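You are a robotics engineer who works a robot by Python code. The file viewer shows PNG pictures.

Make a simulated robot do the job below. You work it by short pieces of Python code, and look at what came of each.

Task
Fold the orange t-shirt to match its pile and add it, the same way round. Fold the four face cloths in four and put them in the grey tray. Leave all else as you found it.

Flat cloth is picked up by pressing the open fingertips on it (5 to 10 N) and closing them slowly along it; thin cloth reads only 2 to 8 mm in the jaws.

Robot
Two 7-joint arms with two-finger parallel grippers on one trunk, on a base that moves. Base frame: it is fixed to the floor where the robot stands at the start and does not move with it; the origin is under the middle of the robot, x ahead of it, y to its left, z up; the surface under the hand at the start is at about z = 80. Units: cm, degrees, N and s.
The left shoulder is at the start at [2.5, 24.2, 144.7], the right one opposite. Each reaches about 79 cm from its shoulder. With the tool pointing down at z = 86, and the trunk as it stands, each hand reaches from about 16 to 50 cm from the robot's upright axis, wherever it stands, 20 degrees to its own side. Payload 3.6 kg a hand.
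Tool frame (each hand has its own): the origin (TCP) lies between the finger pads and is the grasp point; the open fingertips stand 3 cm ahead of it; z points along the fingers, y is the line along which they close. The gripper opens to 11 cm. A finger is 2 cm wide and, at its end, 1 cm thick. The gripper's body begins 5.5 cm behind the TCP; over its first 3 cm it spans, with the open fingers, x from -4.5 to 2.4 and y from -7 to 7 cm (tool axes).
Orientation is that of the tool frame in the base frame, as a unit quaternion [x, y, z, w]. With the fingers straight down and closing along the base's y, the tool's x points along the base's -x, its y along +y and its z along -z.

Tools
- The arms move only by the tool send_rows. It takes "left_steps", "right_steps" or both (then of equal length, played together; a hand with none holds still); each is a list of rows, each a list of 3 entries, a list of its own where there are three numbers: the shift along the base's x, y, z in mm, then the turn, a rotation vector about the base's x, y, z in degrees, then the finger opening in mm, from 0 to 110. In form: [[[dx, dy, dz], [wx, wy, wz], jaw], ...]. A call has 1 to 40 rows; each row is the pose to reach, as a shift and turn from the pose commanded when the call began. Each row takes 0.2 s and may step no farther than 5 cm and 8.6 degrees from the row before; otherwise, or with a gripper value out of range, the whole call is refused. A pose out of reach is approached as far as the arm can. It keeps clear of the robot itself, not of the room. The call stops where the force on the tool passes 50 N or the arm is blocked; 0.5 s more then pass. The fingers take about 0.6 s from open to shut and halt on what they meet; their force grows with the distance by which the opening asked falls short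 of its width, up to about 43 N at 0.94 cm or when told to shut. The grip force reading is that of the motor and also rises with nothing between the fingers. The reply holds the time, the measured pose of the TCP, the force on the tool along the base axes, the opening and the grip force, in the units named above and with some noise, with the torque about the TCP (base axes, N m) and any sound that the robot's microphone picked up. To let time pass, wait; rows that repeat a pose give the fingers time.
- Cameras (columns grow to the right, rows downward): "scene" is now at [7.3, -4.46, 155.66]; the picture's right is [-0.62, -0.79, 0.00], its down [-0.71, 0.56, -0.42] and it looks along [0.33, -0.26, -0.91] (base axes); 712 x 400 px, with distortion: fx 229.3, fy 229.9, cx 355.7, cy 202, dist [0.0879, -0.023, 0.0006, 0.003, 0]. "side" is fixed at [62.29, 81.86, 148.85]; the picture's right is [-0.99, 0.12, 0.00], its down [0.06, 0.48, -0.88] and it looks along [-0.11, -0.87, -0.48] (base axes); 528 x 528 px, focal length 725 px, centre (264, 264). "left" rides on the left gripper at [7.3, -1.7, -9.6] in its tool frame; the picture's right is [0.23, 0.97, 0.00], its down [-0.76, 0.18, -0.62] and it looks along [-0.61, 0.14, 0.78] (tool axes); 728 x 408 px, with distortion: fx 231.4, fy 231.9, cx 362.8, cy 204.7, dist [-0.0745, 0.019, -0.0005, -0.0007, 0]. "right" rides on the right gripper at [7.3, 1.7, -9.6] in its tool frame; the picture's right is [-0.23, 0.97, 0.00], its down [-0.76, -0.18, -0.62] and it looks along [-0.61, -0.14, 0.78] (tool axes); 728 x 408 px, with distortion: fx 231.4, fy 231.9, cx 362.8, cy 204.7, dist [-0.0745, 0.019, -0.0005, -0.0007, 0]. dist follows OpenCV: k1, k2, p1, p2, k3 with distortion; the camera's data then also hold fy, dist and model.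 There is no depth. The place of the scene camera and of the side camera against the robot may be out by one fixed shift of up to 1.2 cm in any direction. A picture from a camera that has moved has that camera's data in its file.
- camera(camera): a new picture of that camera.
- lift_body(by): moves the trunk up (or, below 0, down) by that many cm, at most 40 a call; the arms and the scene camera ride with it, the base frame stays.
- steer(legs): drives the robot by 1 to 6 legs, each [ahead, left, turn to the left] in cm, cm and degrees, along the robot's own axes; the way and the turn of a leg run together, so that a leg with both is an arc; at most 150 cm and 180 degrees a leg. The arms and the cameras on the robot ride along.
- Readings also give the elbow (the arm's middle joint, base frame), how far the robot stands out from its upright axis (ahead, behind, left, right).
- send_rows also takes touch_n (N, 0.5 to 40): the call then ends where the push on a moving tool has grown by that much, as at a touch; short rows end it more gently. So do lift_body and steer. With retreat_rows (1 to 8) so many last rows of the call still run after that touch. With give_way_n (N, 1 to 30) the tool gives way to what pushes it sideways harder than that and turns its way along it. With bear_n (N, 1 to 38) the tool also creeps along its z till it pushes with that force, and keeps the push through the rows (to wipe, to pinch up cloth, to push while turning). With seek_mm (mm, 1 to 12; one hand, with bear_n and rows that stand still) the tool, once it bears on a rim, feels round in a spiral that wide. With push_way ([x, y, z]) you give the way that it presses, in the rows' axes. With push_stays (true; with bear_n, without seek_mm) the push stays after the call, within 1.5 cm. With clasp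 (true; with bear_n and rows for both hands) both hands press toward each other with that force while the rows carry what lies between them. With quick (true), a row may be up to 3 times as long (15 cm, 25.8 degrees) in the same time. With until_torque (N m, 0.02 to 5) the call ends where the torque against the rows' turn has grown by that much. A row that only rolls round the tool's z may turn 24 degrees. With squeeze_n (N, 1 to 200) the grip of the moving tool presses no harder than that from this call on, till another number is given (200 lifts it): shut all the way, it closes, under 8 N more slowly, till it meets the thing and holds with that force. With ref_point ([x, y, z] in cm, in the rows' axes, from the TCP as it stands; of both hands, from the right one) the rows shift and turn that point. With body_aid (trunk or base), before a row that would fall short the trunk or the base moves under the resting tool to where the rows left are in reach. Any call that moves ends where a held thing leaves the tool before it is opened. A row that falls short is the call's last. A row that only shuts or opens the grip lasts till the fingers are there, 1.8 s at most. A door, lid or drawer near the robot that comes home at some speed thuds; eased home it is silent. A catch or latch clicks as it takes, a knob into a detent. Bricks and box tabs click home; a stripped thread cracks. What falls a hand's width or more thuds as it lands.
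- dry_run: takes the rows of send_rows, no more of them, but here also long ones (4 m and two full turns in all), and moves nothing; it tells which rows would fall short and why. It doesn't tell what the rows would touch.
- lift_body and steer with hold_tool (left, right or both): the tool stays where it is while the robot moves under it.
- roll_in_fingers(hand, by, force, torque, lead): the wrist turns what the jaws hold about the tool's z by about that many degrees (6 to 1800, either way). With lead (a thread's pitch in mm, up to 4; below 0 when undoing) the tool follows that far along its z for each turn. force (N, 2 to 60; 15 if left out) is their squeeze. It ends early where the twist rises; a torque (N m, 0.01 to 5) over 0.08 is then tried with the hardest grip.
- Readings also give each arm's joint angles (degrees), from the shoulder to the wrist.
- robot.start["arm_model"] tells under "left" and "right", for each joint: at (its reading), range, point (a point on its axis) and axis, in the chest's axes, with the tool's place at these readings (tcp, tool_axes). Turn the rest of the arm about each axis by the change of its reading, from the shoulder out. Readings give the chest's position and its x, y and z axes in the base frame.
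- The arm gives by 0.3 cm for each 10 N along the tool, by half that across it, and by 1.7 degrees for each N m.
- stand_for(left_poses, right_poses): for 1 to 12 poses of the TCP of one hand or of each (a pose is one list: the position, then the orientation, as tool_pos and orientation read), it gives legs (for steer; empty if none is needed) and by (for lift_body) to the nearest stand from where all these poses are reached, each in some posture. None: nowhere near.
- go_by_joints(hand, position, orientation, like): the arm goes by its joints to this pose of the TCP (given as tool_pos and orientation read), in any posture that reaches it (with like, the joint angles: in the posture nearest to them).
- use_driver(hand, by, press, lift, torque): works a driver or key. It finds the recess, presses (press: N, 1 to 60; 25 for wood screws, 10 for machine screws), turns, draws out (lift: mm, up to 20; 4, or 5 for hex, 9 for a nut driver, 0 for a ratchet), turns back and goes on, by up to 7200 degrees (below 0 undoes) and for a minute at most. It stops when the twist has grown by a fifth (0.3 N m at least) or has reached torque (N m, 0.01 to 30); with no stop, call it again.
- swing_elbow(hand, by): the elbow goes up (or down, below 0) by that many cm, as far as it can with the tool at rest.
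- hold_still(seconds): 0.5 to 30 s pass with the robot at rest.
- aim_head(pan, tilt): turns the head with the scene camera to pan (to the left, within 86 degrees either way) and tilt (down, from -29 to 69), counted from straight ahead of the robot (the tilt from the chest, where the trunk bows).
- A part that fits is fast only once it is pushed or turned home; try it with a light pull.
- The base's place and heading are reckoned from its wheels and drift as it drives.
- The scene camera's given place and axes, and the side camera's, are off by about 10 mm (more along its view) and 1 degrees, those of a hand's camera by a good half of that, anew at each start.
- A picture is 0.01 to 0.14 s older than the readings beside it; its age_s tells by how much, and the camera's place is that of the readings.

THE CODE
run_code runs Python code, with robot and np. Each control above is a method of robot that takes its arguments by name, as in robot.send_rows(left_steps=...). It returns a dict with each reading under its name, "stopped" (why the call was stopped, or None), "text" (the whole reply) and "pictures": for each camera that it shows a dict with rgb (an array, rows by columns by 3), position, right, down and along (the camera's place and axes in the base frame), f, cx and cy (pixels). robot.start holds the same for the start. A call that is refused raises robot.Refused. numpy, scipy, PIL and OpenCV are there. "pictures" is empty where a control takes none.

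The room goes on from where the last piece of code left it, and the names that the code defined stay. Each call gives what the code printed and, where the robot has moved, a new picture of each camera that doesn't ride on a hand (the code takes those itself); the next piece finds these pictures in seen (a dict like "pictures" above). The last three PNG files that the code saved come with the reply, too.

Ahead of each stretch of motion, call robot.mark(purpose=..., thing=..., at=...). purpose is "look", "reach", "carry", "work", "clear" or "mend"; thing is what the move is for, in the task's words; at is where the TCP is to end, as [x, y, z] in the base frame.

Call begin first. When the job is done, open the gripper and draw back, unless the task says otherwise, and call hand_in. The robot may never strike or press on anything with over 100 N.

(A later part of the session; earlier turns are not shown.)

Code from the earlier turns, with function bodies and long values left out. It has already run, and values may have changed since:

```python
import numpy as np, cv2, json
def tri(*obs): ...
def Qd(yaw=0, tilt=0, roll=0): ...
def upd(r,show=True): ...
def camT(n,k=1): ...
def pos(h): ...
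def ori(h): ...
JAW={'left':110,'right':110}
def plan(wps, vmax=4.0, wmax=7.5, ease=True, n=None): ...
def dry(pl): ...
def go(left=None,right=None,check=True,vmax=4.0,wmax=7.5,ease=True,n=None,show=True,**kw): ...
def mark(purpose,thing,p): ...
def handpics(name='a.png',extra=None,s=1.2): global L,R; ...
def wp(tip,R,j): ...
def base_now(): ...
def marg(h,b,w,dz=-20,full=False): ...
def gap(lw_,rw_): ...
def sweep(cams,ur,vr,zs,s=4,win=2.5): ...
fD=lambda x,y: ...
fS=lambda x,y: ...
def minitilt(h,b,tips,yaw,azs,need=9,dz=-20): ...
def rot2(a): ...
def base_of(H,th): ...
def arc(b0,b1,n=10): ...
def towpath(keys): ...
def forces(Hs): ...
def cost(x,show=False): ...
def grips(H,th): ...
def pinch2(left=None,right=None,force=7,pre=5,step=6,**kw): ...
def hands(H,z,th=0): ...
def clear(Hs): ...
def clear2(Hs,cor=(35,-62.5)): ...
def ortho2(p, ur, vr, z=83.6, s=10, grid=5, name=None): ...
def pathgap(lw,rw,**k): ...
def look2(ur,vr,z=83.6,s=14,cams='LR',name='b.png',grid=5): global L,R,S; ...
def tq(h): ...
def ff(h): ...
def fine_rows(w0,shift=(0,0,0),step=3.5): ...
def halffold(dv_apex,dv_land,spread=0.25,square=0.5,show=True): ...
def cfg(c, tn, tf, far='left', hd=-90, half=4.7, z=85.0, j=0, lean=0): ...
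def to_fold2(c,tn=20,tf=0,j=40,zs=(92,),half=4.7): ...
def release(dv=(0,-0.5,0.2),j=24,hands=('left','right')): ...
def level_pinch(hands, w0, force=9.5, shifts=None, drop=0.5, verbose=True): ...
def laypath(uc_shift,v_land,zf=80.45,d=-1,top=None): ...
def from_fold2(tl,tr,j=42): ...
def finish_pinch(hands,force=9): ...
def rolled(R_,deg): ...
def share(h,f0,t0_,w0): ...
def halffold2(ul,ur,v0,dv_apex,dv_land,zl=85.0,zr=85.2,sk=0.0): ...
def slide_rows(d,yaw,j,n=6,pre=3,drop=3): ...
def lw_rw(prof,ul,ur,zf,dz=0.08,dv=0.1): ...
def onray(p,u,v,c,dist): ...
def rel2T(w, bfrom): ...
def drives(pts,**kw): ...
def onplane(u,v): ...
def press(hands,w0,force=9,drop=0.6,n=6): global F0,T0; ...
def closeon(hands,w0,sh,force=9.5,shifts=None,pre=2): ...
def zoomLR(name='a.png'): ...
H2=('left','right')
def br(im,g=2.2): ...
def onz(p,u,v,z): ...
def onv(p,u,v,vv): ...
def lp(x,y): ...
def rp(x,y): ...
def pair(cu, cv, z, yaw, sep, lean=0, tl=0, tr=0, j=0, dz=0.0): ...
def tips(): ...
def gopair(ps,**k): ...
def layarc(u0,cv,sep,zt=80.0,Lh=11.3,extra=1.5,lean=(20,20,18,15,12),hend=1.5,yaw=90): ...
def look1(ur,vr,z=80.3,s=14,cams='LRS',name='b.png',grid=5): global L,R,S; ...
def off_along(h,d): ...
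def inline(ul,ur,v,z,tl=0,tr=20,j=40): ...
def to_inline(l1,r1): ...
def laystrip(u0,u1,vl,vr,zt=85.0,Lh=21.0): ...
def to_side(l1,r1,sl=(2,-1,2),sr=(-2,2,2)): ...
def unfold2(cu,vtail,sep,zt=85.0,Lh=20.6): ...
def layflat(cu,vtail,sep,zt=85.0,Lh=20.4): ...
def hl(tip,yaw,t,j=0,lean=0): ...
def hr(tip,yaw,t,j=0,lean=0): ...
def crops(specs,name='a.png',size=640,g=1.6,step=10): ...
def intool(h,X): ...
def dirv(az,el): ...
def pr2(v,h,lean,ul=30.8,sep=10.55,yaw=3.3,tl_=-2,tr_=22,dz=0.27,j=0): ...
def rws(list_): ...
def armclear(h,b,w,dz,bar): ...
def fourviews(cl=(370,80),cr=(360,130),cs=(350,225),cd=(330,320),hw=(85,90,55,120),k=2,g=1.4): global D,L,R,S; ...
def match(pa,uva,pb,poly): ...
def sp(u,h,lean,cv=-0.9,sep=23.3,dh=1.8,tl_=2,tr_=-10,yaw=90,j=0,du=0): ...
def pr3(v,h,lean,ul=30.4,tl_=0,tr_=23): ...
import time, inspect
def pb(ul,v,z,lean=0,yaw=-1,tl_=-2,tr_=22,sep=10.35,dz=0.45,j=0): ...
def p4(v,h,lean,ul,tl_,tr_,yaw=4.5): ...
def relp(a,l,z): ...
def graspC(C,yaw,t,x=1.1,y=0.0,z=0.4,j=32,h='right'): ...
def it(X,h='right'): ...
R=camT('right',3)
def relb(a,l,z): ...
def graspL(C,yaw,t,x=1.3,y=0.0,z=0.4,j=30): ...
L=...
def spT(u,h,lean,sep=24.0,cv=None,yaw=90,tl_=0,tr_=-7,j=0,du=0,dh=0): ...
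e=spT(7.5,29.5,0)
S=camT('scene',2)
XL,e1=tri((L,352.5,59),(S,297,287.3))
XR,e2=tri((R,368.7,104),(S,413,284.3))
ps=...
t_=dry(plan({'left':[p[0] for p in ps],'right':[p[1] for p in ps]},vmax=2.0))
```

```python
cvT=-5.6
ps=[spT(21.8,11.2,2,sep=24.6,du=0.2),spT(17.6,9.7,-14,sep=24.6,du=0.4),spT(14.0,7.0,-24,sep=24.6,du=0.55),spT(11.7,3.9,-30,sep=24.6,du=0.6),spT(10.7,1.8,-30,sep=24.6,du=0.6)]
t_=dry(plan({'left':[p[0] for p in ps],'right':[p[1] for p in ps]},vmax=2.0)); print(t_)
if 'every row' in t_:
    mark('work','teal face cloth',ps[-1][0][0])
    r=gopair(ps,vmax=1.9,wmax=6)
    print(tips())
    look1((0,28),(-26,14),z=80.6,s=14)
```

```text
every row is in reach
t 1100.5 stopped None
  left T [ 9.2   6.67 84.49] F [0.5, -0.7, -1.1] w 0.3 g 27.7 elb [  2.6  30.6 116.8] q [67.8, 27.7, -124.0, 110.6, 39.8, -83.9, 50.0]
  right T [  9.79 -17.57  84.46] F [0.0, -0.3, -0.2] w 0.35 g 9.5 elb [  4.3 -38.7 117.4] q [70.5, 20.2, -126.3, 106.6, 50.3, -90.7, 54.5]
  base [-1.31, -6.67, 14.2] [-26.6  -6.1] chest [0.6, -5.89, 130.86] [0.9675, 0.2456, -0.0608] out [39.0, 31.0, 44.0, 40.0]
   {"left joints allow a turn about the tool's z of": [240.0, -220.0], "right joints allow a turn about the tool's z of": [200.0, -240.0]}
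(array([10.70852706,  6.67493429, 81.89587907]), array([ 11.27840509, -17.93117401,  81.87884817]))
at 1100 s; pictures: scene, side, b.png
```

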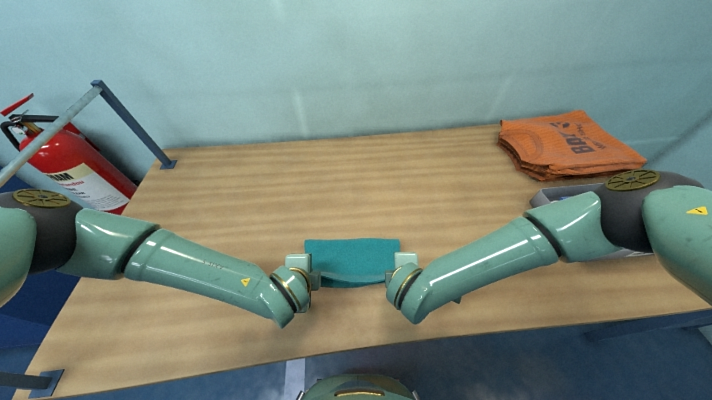

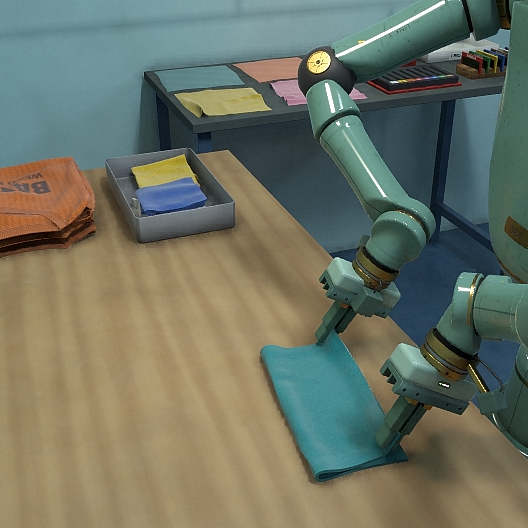

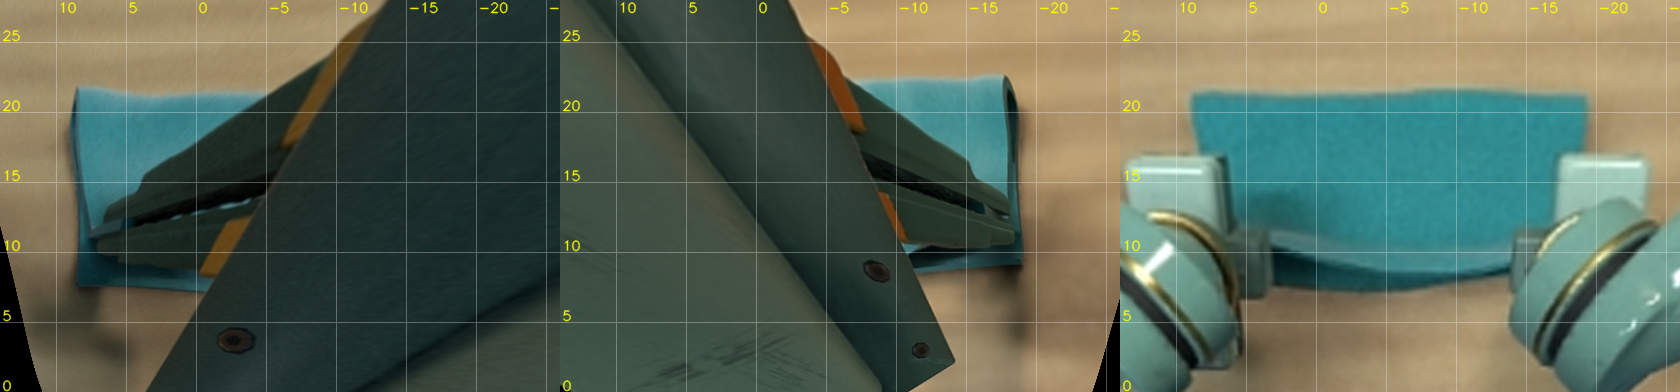

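```python
r=upd(robot.send_rows(left_steps=rws([(-0.35,0.15,-0.05,0),(-0.7,0.3,-0.1,0),(-0.7,0.3,-0.1,0)]),right_steps=rws([(0,0.05,-0.05,0),(-0.1,0.1,-0.1,0),(-0.1,0.1,-0.1,0)])),False)
mark('clear','teal face cloth',off_along('left',4))
r=upd(robot.send_rows(left_steps=rws([(0,0,0.1,12),(0,0,0.2,24)]),right_steps=rws([(0,0,0.1,12),(0,0,0.2,24)])),False)
JAW['left']=JAW['right']=24
l1=wp([20.2,-5.1,93],Qd(1.5,-2,180),40); r1=wp([9.6,-5.4,93.3],Qd(1.5,24,0),40)
lw,rw=to_inline(l1,r1)
lw[0]=(off_along('left',4),ori('left'),26); rw[0]=(off_along('right',4),ori('right'),26)
g_=pathgap(lw,rw); print(g_)
mark('reach','teal face cloth',l1[0])
if g_>3: r=go(left=lw,right=rw,vmax=3.0)
look1((0,28),(-26,14),z=80.6,s=14)
```

```text
6.2
t 1105.6 stopped None
  left T [20.3  -5.09 96.06] F [0.0, -0.2, -0.2] w 4.09 g 0.1 elb [  8.5  17.8 127.7] q [90.3, 4.1, -116.6, 72.4, 119.0, -75.7, -90.5]
  right T [ 8.41 -5.44 96.1 ] F [-0.1, -0.3, -0.7] w 3.96 g 0.0 elb [  4.4 -34.2 115.6] q [64.8, 13.0, -97.3, 113.2, 73.5, -114.2, 138.1]
  base [-1.31, -6.67, 14.2] [-26.6  -6.1] chest [0.62, -5.88, 130.84] [0.9674, 0.2457, -0.0611] out [58.0, 31.0, 31.0, 34.0]
   {"left joints allow a turn about the tool's z of": [90.0, -280.0], "right joints allow a turn about the tool's z of": [80.0, -320.0]}
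at 1106 s; pictures: scene, side, b.png
```

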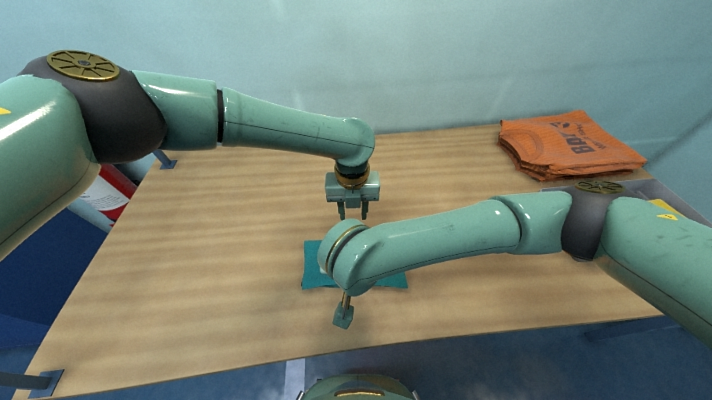

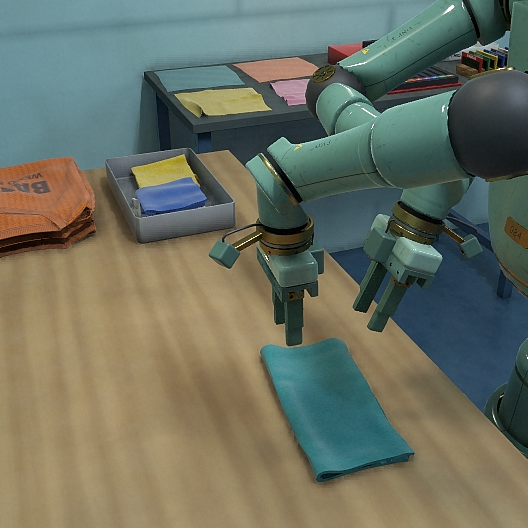

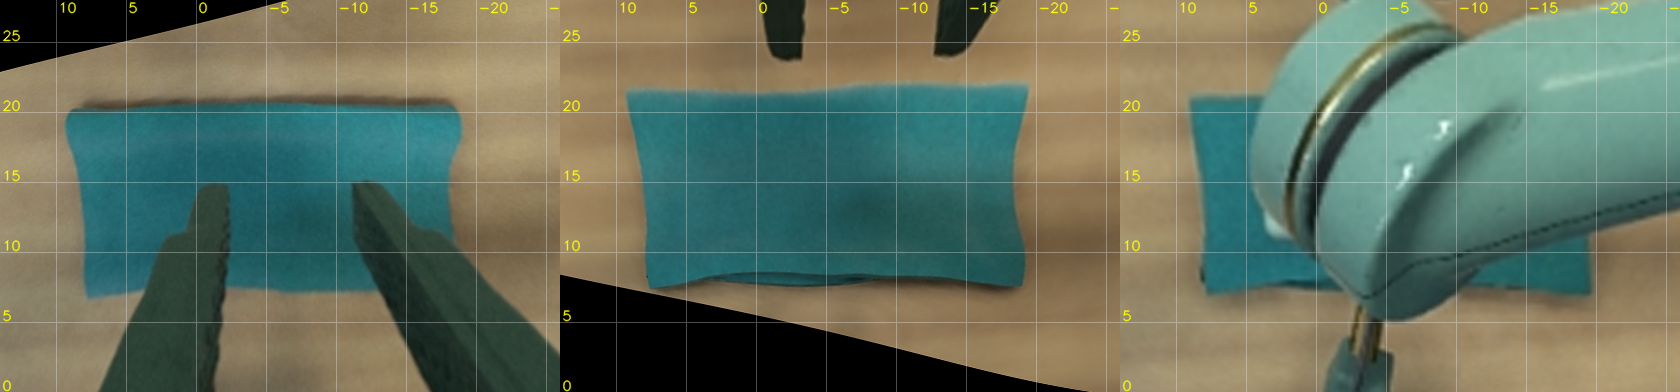

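```python
l2=wp([19.8,-5.1,81.6],rolled(Qd(1,-2,180),-0.3),42); r2=wp([9.6,-5.4,81.9],Qd(1,22,0),42)
mark('reach','teal face cloth',l2[0])
r=go(left=[l2],right=[r2],vmax=2.5,show=False)
L0=camT('left'); R0=camT('right')
mark('work','teal face cloth',l2[0]-[0,0,1])
sh=press(H2,42,10,1.0)
r=closeon(H2,42,sh,force=10)
print(tips())
handpics(extra=[L0,R0])
```

```text
{'left': (np.float64(10.3), np.float64(0.18), np.float64(83.32)), 'right': (np.float64(8.9), np.float64(-0.25), np.float64(83.67))}
stopped None [('left', 0.74, 25.8), ('right', 0.78, 20.6)] t 1117.1
(array([19.78336735, -5.1472582 , 80.33175789]), array([ 9.65143293, -5.33289884, 80.94001507]))
at 1117 s; pictures: scene, side, a.png
```

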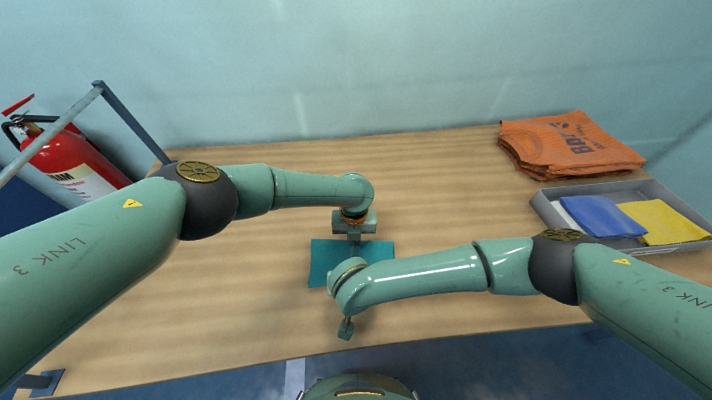

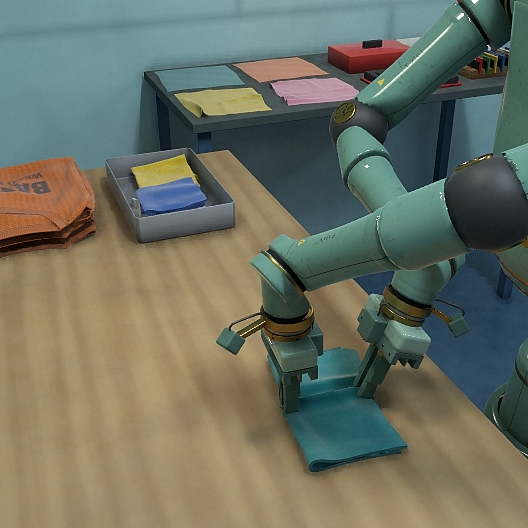

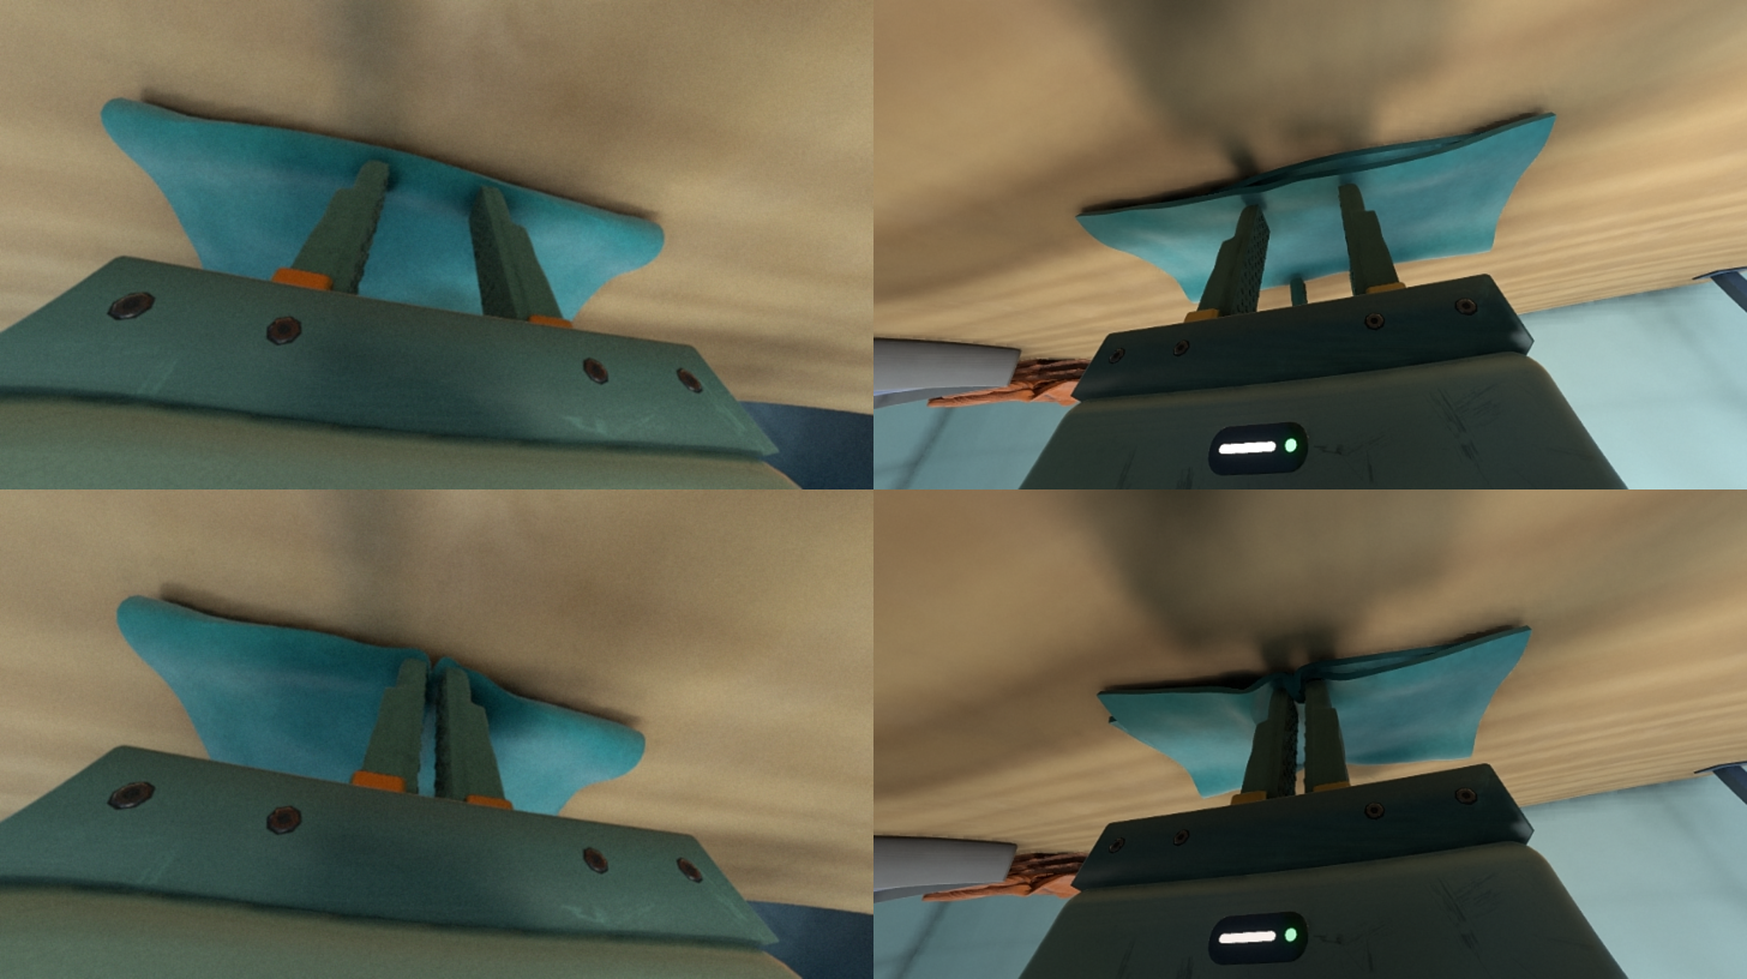

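```python
def pc(ul,v,z,lean=0,yaw=1,tl_=-2,tr_=22,j=0): return pb(ul,v,z,lean,yaw,tl_,tr_,sep=10.1,dz=0.45,j=j)
ps=[pc(19.8,-5.15,84),pc(20.2,-5.2,91),pc(22,-5.3,97,yaw=2.5,tl_=0),pc(23.8,-5.4,102.5,yaw=4,tl_=2,tr_=23)]
mark('work','teal face cloth',ps[-1][0][0])
r=gopair(ps,vmax=2.0)
print(tips())
handpics()
```

```text
t 1120.9 stopped None
  left T [ 23.72  -5.36 105.03] F [-1.0, -0.4, -0.4] w 0.67 g 22.3 elb [  8.7  18.3 132.8] q [99.0, 5.1, -112.2, 72.7, 124.3, -83.0, -87.0]
  right T [ 12.55  -6.36 105.26] F [0.6, -0.2, -0.8] w 0.74 g 19.2 elb [  6.7 -35.7 121.7] q [76.0, 15.7, -88.8, 115.3, 89.8, -117.5, 132.5]
  base [-1.31, -6.67, 14.2] [-26.6  -6.1] chest [0.57, -5.88, 130.94] [0.9675, 0.2456, -0.0605] out [60.0, 31.0, 32.0, 35.0]
   {"left joints allow a turn about the tool's z of": [90.0, -280.0], "right joints allow a turn about the tool's z of": [40.0, -300.0]}
(array([ 23.8235864 ,  -5.37628881, 102.03195044]), array([ 13.71062094,  -6.29014998, 102.49623436]))
at 1122 s; pictures: scene, side, a.png
```

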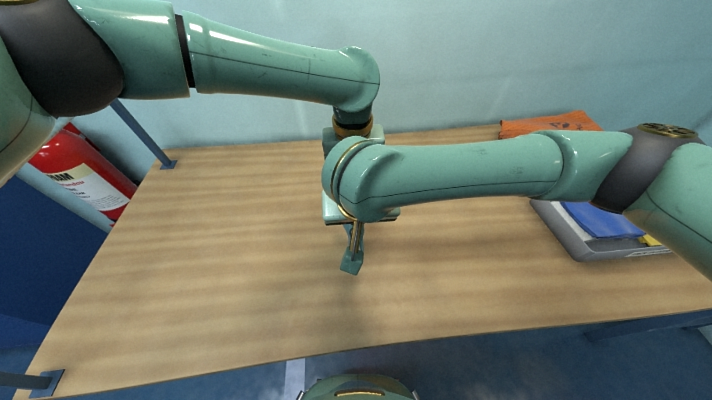

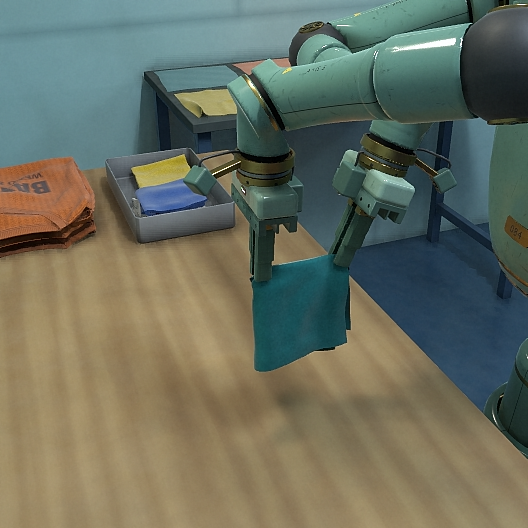

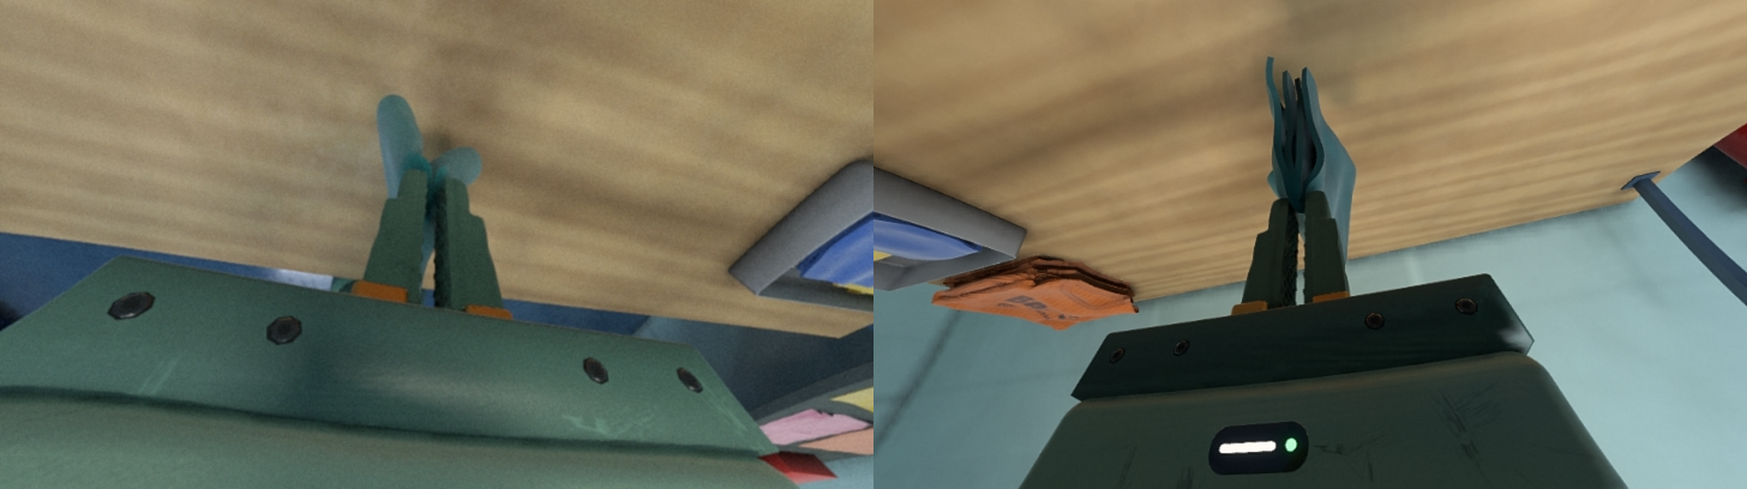

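```python
Sx=S
print('rim',[np.round(onz(Sx,*p,85.3),1) for p in ((530,197),(577,255),(657,179))])
print('yellow',[np.round(onz(Sx,*p,82),1) for p in ((617,203),(660,199),(650,245),(711,238))])
print('edge',[np.round(onz(Sx,*p,80),1) for p in ((300,358),(500,332),(700,310))])
zf=82.0
for bv in (-84,-88):
    bb=(-20.7,bv,0)
    for v,h,lean in ((-93,12,-16),(-89,11,-18),(-85.5,9,-14),(-82.5,2,0)):
        p=pb(30.8,v,zf+h,lean,5,8,26,sep=10.1)
        print(bv,v,round(float(marg('left',bb,p[0],dz=-14))),round(float(marg('right',bb,p[1],dz=-14))))
```

```text
rim [array([ 32.9, -60. ,  85.3]), array([ 14. , -62.2,  85.3]), array([  39.6, -101.1,   85.3])]
yellow [array([ 32.8, -87.4,  82. ]), array([  34.3, -101.1,   82. ]), array([ 18.5, -86.1,  82. ]), array([  20.5, -104.2,   82. ])]
edge [array([-7.2,  6.3, 80. ]), array([ -2.5, -39.2,  80. ]), array([  2.5, -87.5,  80. ])]
-84 -93 23 29
-84 -89 32 36
-84 -85.5 34 34
-84 -82.5 19 36
-88 -93 31 34
-88 -89 39 31
-88 -85.5 41 27
-88 -82.5 25 29
at 1122 s; pictures: none, as the robot has not moved
```

```python
mark('carry','teal face cloth',[30.7,-87,105])
r=drives([(-19.8,-88.5,0)])
print(base_now(),tips())
look1((8,44),(-106,-58),z=82.0,s=11)
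```

```text
[[  7.  -82.4   0.2]]
t 1126.9 stopped None
  left T [ 30.45 -84.74 105.1 ] F [-0.9, -0.4, -0.5] w 0.67 g 22.6 elb [ 15.  -61.3 132.8] q [99.1, 5.1, -112.2, 72.8, 124.4, -83.1, -86.9]
  right T [ 19.27 -85.94 105.24] F [0.5, 0.1, -0.8] w 0.74 g 19.1 elb [  14.  -115.5  121.7] q [75.9, 15.7, -88.8, 115.3, 89.8, -117.5, 132.5]
  base [25.02, -82.71, 15.3] [-20.  -86.3] chest [27.04, -81.9, 130.96] [0.9631, 0.2623, -0.0603] out [60.0, 31.0, 32.0, 35.0]
[-20.03518988 -86.33373423   0.9       ] (array([ 30.55470407, -84.75315749, 102.1019492 ]), array([ 20.43273961, -85.83946166, 102.47675465]))
at 1129 s; pictures: scene, side, b.png
```

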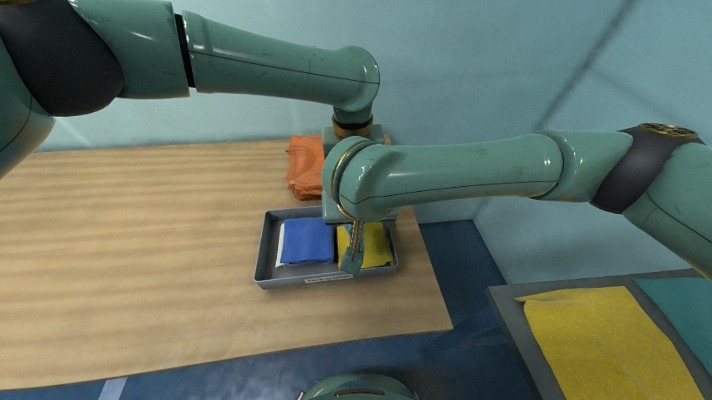

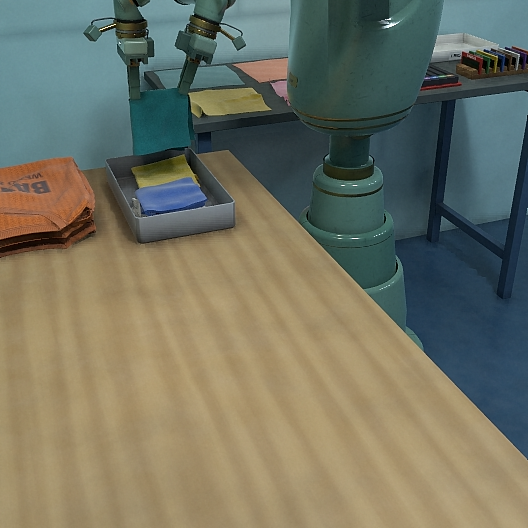

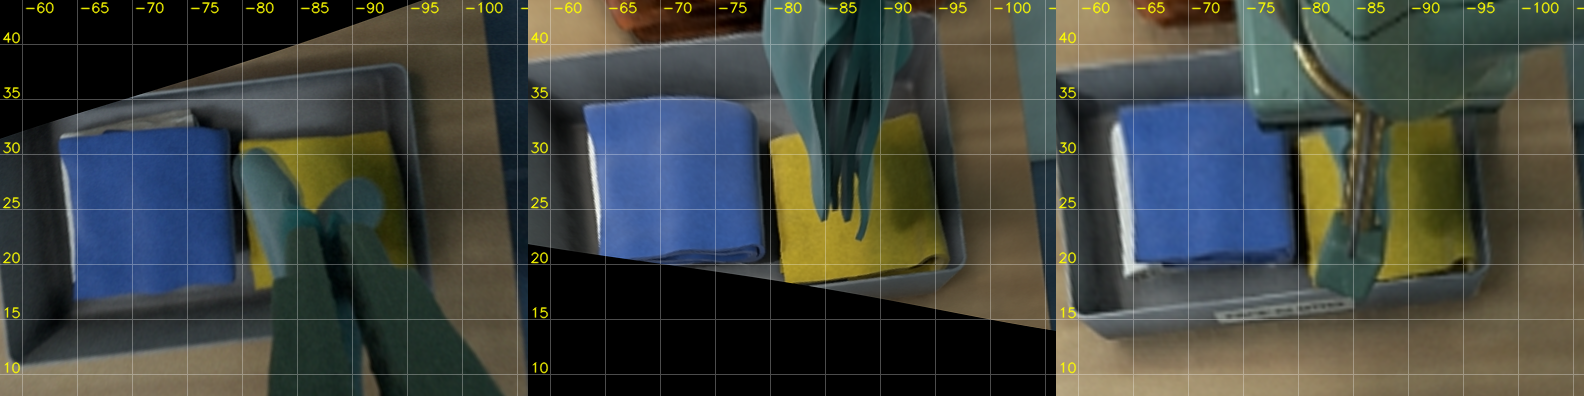

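```python
def p5(v,z,lean,tl_=4,tr_=24): return pb(31.4+0.09*(-82.3-v),v,z,lean,5.5,tl_,tr_,sep=10.1,dz=0.4)
ps=[p5(-93,100,-8),p5(-98,96.0,-14),p5(-92.5,94.4,-20),p5(-88.3,92.3,-18),p5(-84.7,88.6,-10,5),p5(-82.4,84.2,0,7,25)]
pl=plan({'left':[p[0] for p in ps],'right':[p[1] for p in ps]},vmax=2.0)
print(dry(pl),[round(float(gap(*p)),1) for p in ps])
print('rim',[np.round(tri((L,*a),(S,*c))[0],1) for a,c in []], [np.round(onz(S,*p,85.3),1) for p in ((397,264),(391,225),(255,281))])
fourviews(cl=(400,130),cr=(340,130),cs=(350,245),cd=(170,150),hw=(100,100,55,70))
```

```text
every row is in reach [4.5, 4.5, 4.5, 4.5, 4.3, 4.0]
rim [] [array([ 18.3, -96.5,  85.3]), array([ 30. , -96.1,  85.3]), array([ 14.1, -61.4,  85.3])]
at 1129 s; pictures: scene, side, a.png
```

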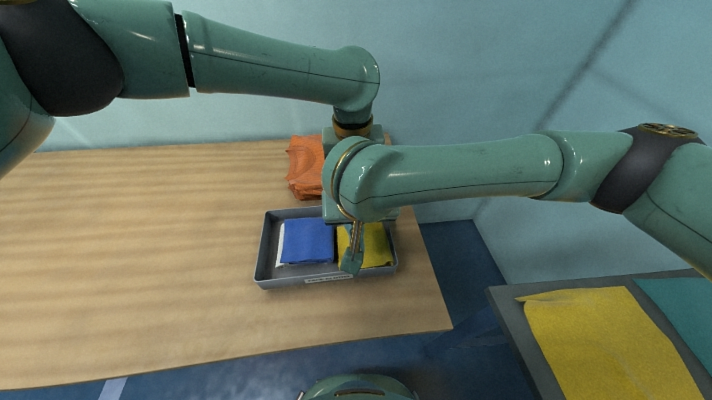

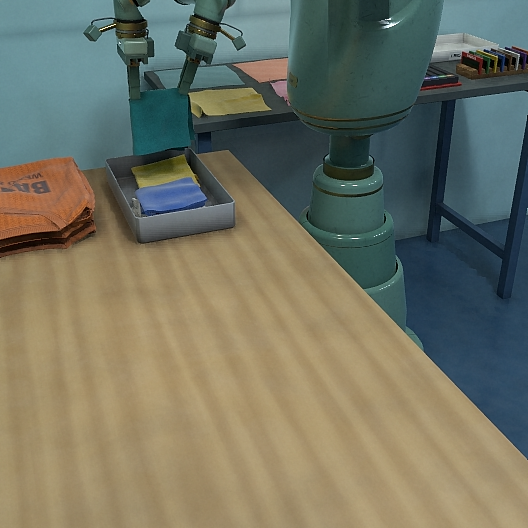

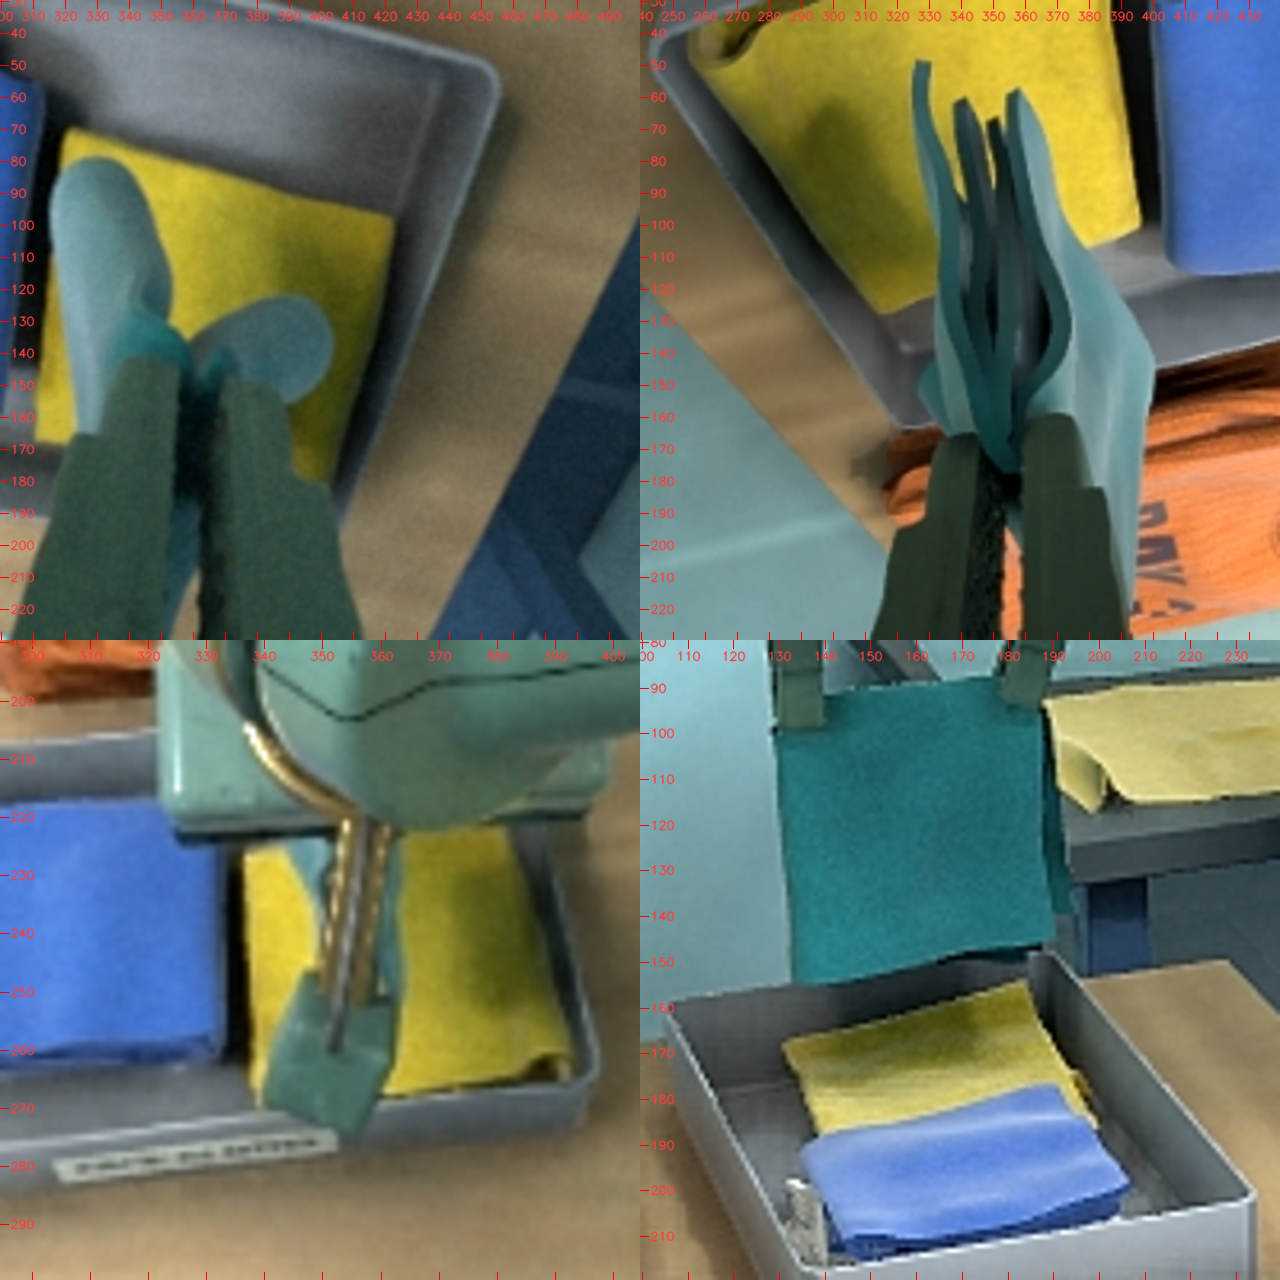

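```python
mark('carry','teal face cloth',ps[-1][0][0])
r=gopair(ps[:4],vmax=2.0)
print(tips())
fourviews(cl=(400,130),cr=(320,130),cs=(365,245),cd=(160,155),hw=(100,100,55,70))
```

```text
t 1132.8 stopped None
  left T [ 31.56 -87.47  95.12] F [0.0, -0.1, -0.6] w 0.62 g 20.2 elb [ 14.3 -59.9 124.5] q [83.4, 7.8, -109.4, 68.0, 107.5, -57.5, -99.2]
  right T [ 20.61 -88.56  95.32] F [0.5, -0.3, 0.0] w 0.71 g 17.7 elb [  12.6 -112.4  117.3] q [68.5, 9.9, -99.7, 100.8, 81.3, -123.1, 129.3]
  base [25.01, -82.69, 15.3] [-20.  -86.3] chest [27.07, -81.96, 130.98] [0.9631, 0.2623, -0.0604] out [60.0, 31.0, 33.0, 32.0]
   {"left joints allow a turn about the tool's z of": [70.0, -300.0], "right joints allow a turn about the tool's z of": [90.0, -300.0]}
(array([ 31.86718717, -88.36094715,  92.27111459]), array([ 21.91452419, -89.28861691,  92.71939179]))
at 1133 s; pictures: scene, side, a.png
```

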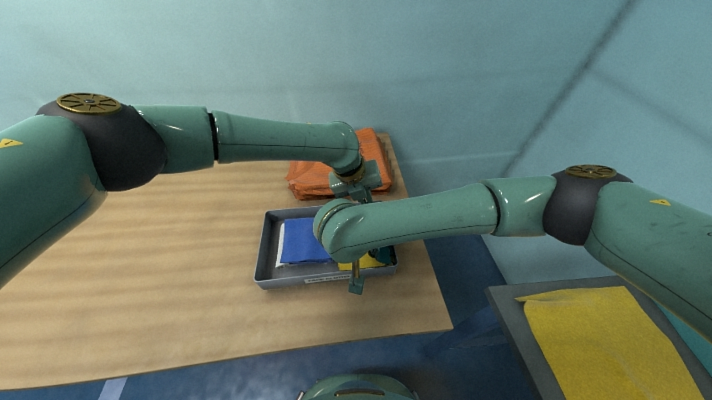

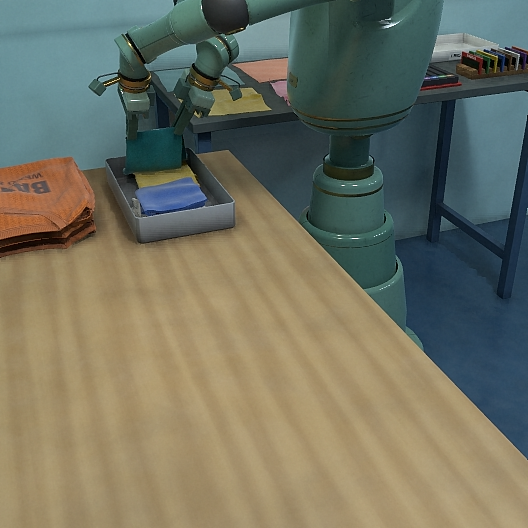

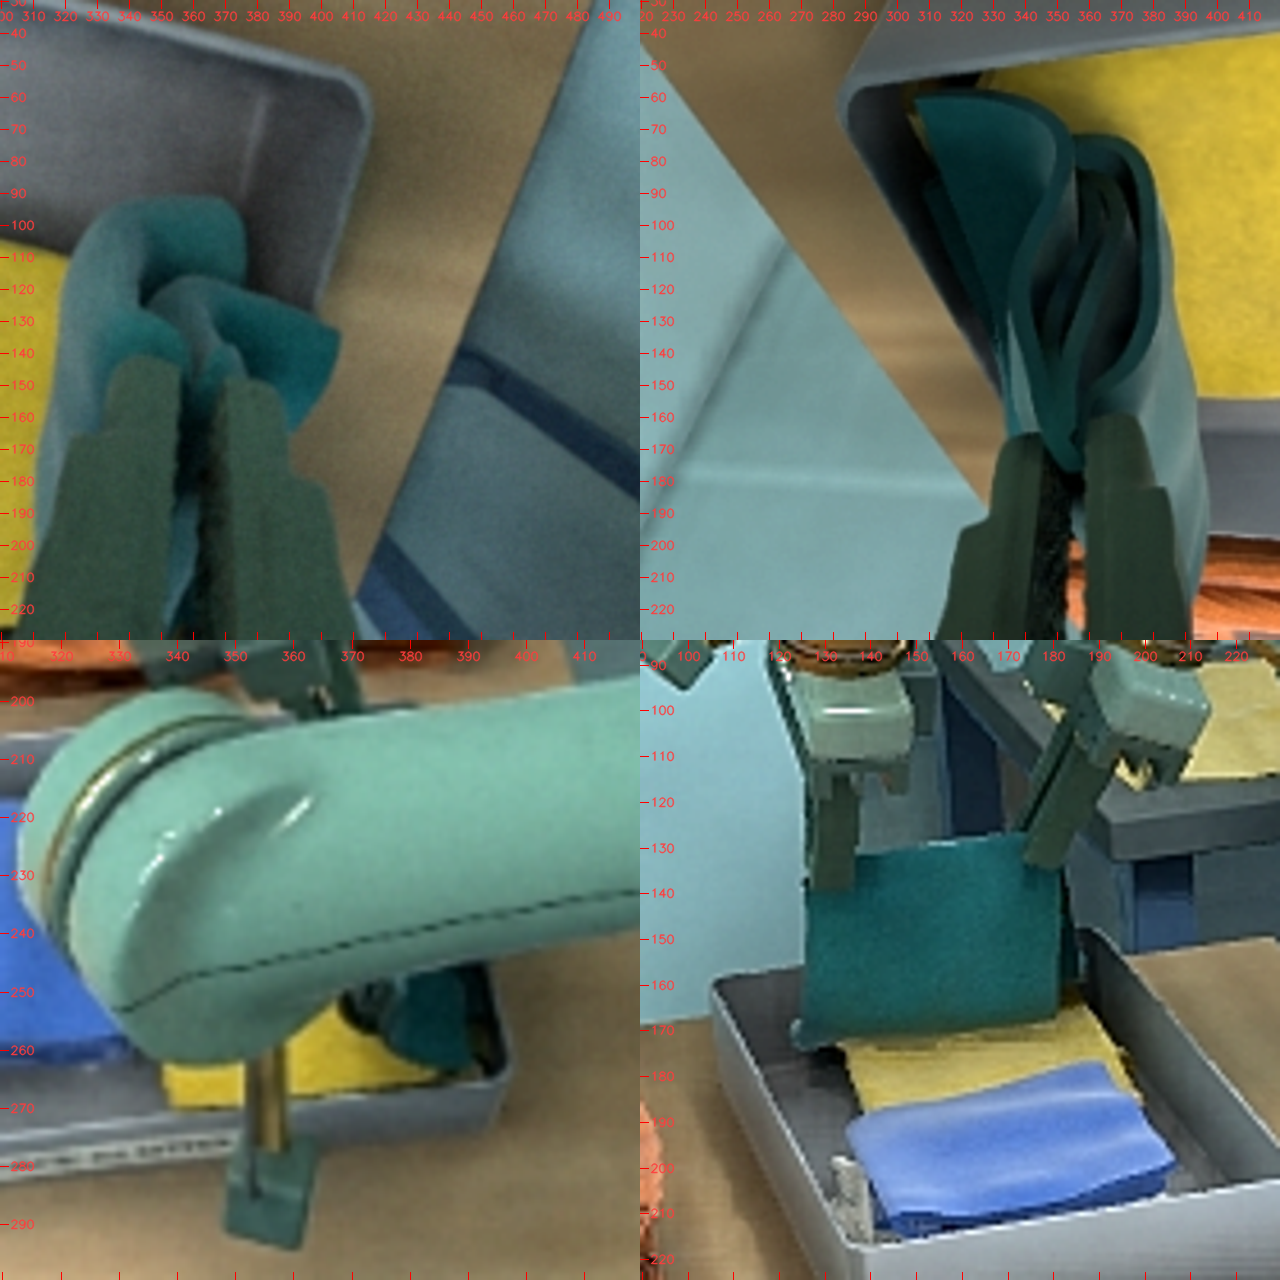

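```python
ps=[p5(-84.8,88.9,-11,5),p5(-82.3,84.2,0,7,25)]
r=gopair(ps,vmax=1.7)
print(tips())
fourviews(cl=(420,150),cr=(310,140),cs=(365,245),cd=(160,165),hw=(120,120,55,70))
```

```text
t 1135.2 stopped None
  left T [ 31.08 -82.38  87.31] F [-1.7, -0.8, 0.8] w 0.48 g 43.2 elb [ 13.7 -63.2 121.6] q [78.9, 1.5, -119.2, 58.1, 102.6, -63.7, -94.1]
  right T [ 20.14 -83.41  87.4 ] F [1.9, 0.5, 0.6] w 0.69 g 16.7 elb [   9.6 -111.9  112.2] q [57.8, 8.9, -98.9, 91.1, 55.6, -92.2, 117.0]
  base [25.01, -82.69, 15.3] [-20.  -86.3] chest [27.06, -81.97, 130.93] [0.9631, 0.2622, -0.0605] out [60.0, 31.0, 31.0, 32.0]
   {"left joints allow a turn about the tool's z of": [70.0, -270.0], "right joints allow a turn about the tool's z of": [100.0, -310.0]}
(array([ 31.43892802, -82.36701484,  84.3311706 ]), array([ 21.40216716, -83.31066152,  84.67890763]))
at 1135 s; pictures: scene, side, a.png
```

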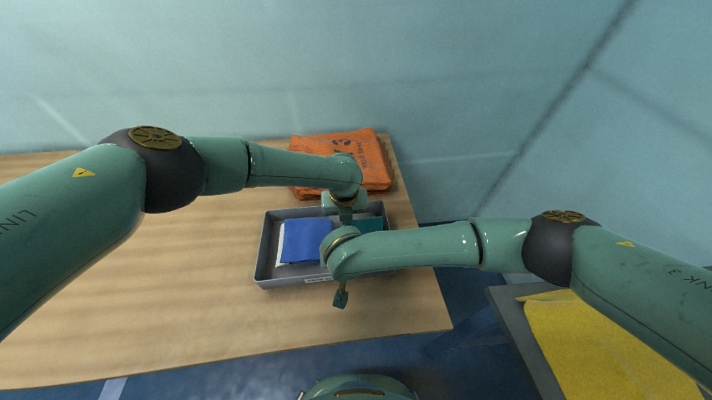

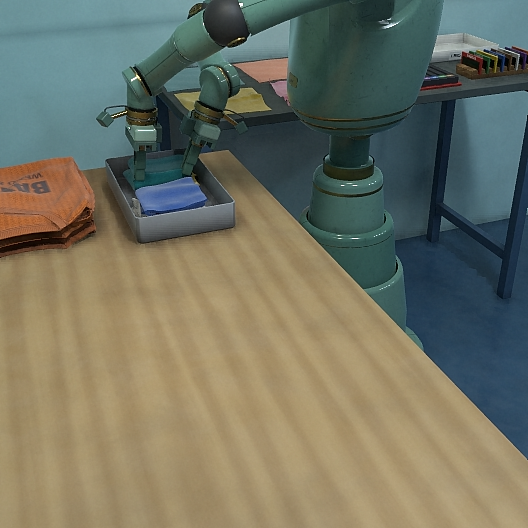

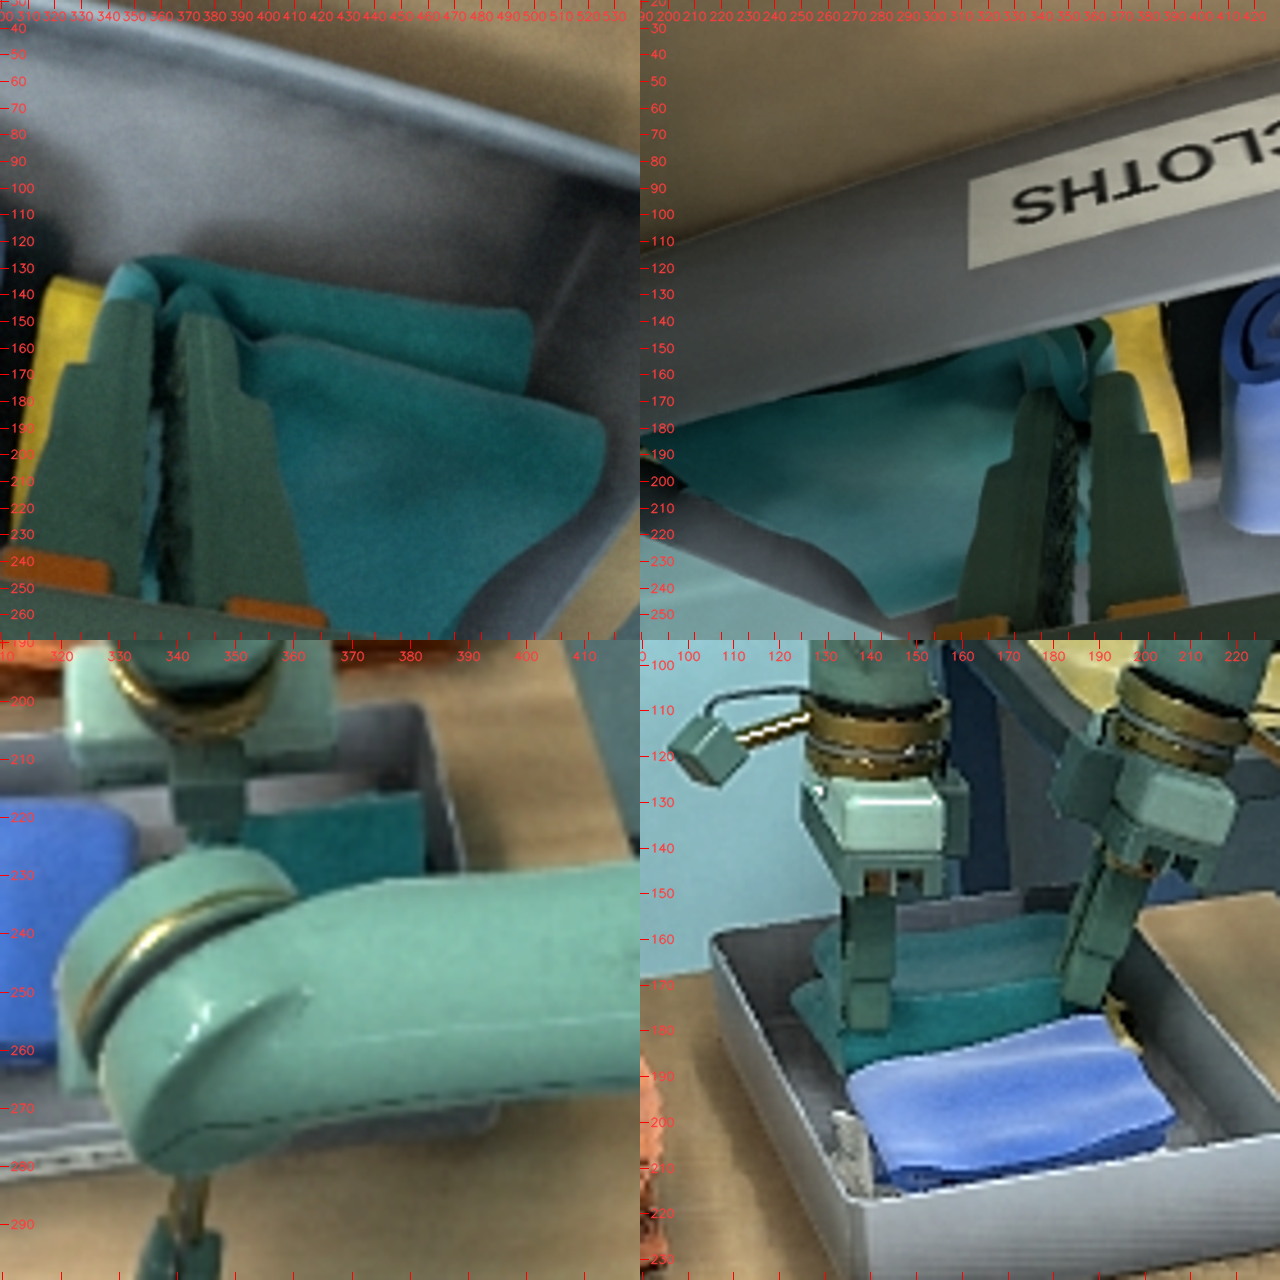

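```python
r=upd(robot.send_rows(left_steps=rws([(-0.15,0.3,-0.2,0),(-0.25,0.6,-0.45,0)]),right_steps=rws([(0.05,0.3,-0.2,0),(0.1,0.6,-0.45,0)])),False)
mark('clear','teal face cloth',pos('left')+[-2,0,12])
rows=rws([(0,0,0,8),(0,0,0.15,16),(0,0,0.3,22),(0,0,0.5,22)])
r=upd(robot.send_rows(left_steps=rows,right_steps=rows),False); JAW['left']=JAW['right']=22
a=pb(31.1,-81.8,88,0,5.5,7,25,sep=10.1,j=24); c=pb(30,-82.5,96,0,3,3,22,sep=12,j=34)
r=gopair([a,c],vmax=3)
look1((8,44),(-106,-58),z=83.5,s=11)
handpics()
```

```text
t 1139.2 stopped None
  left T [ 29.86 -82.57  99.08] F [-0.1, 0.0, -0.2] w 3.4 g 0.0 elb [ 15.  -60.  129.7] q [93.6, 7.5, -115.5, 74.9, 115.4, -76.1, -89.5]
  right T [ 16.9  -83.18  99.26] F [0.0, -0.3, -0.8] w 3.43 g 0.1 elb [  12.5 -112.4  116.9] q [67.2, 10.0, -92.1, 109.9, 80.6, -116.9, 135.4]
  base [25.01, -82.69, 15.3] [-20.  -86.3] chest [27.1, -81.98, 130.93] [0.9631, 0.2622, -0.0607] out [59.0, 31.0, 33.0, 32.0]
   {"left joints allow a turn about the tool's z of": [90.0, -280.0], "right joints allow a turn about the tool's z of": [40.0, -310.0]}
at 1139 s; pictures: scene, side, b.png, a.png
```

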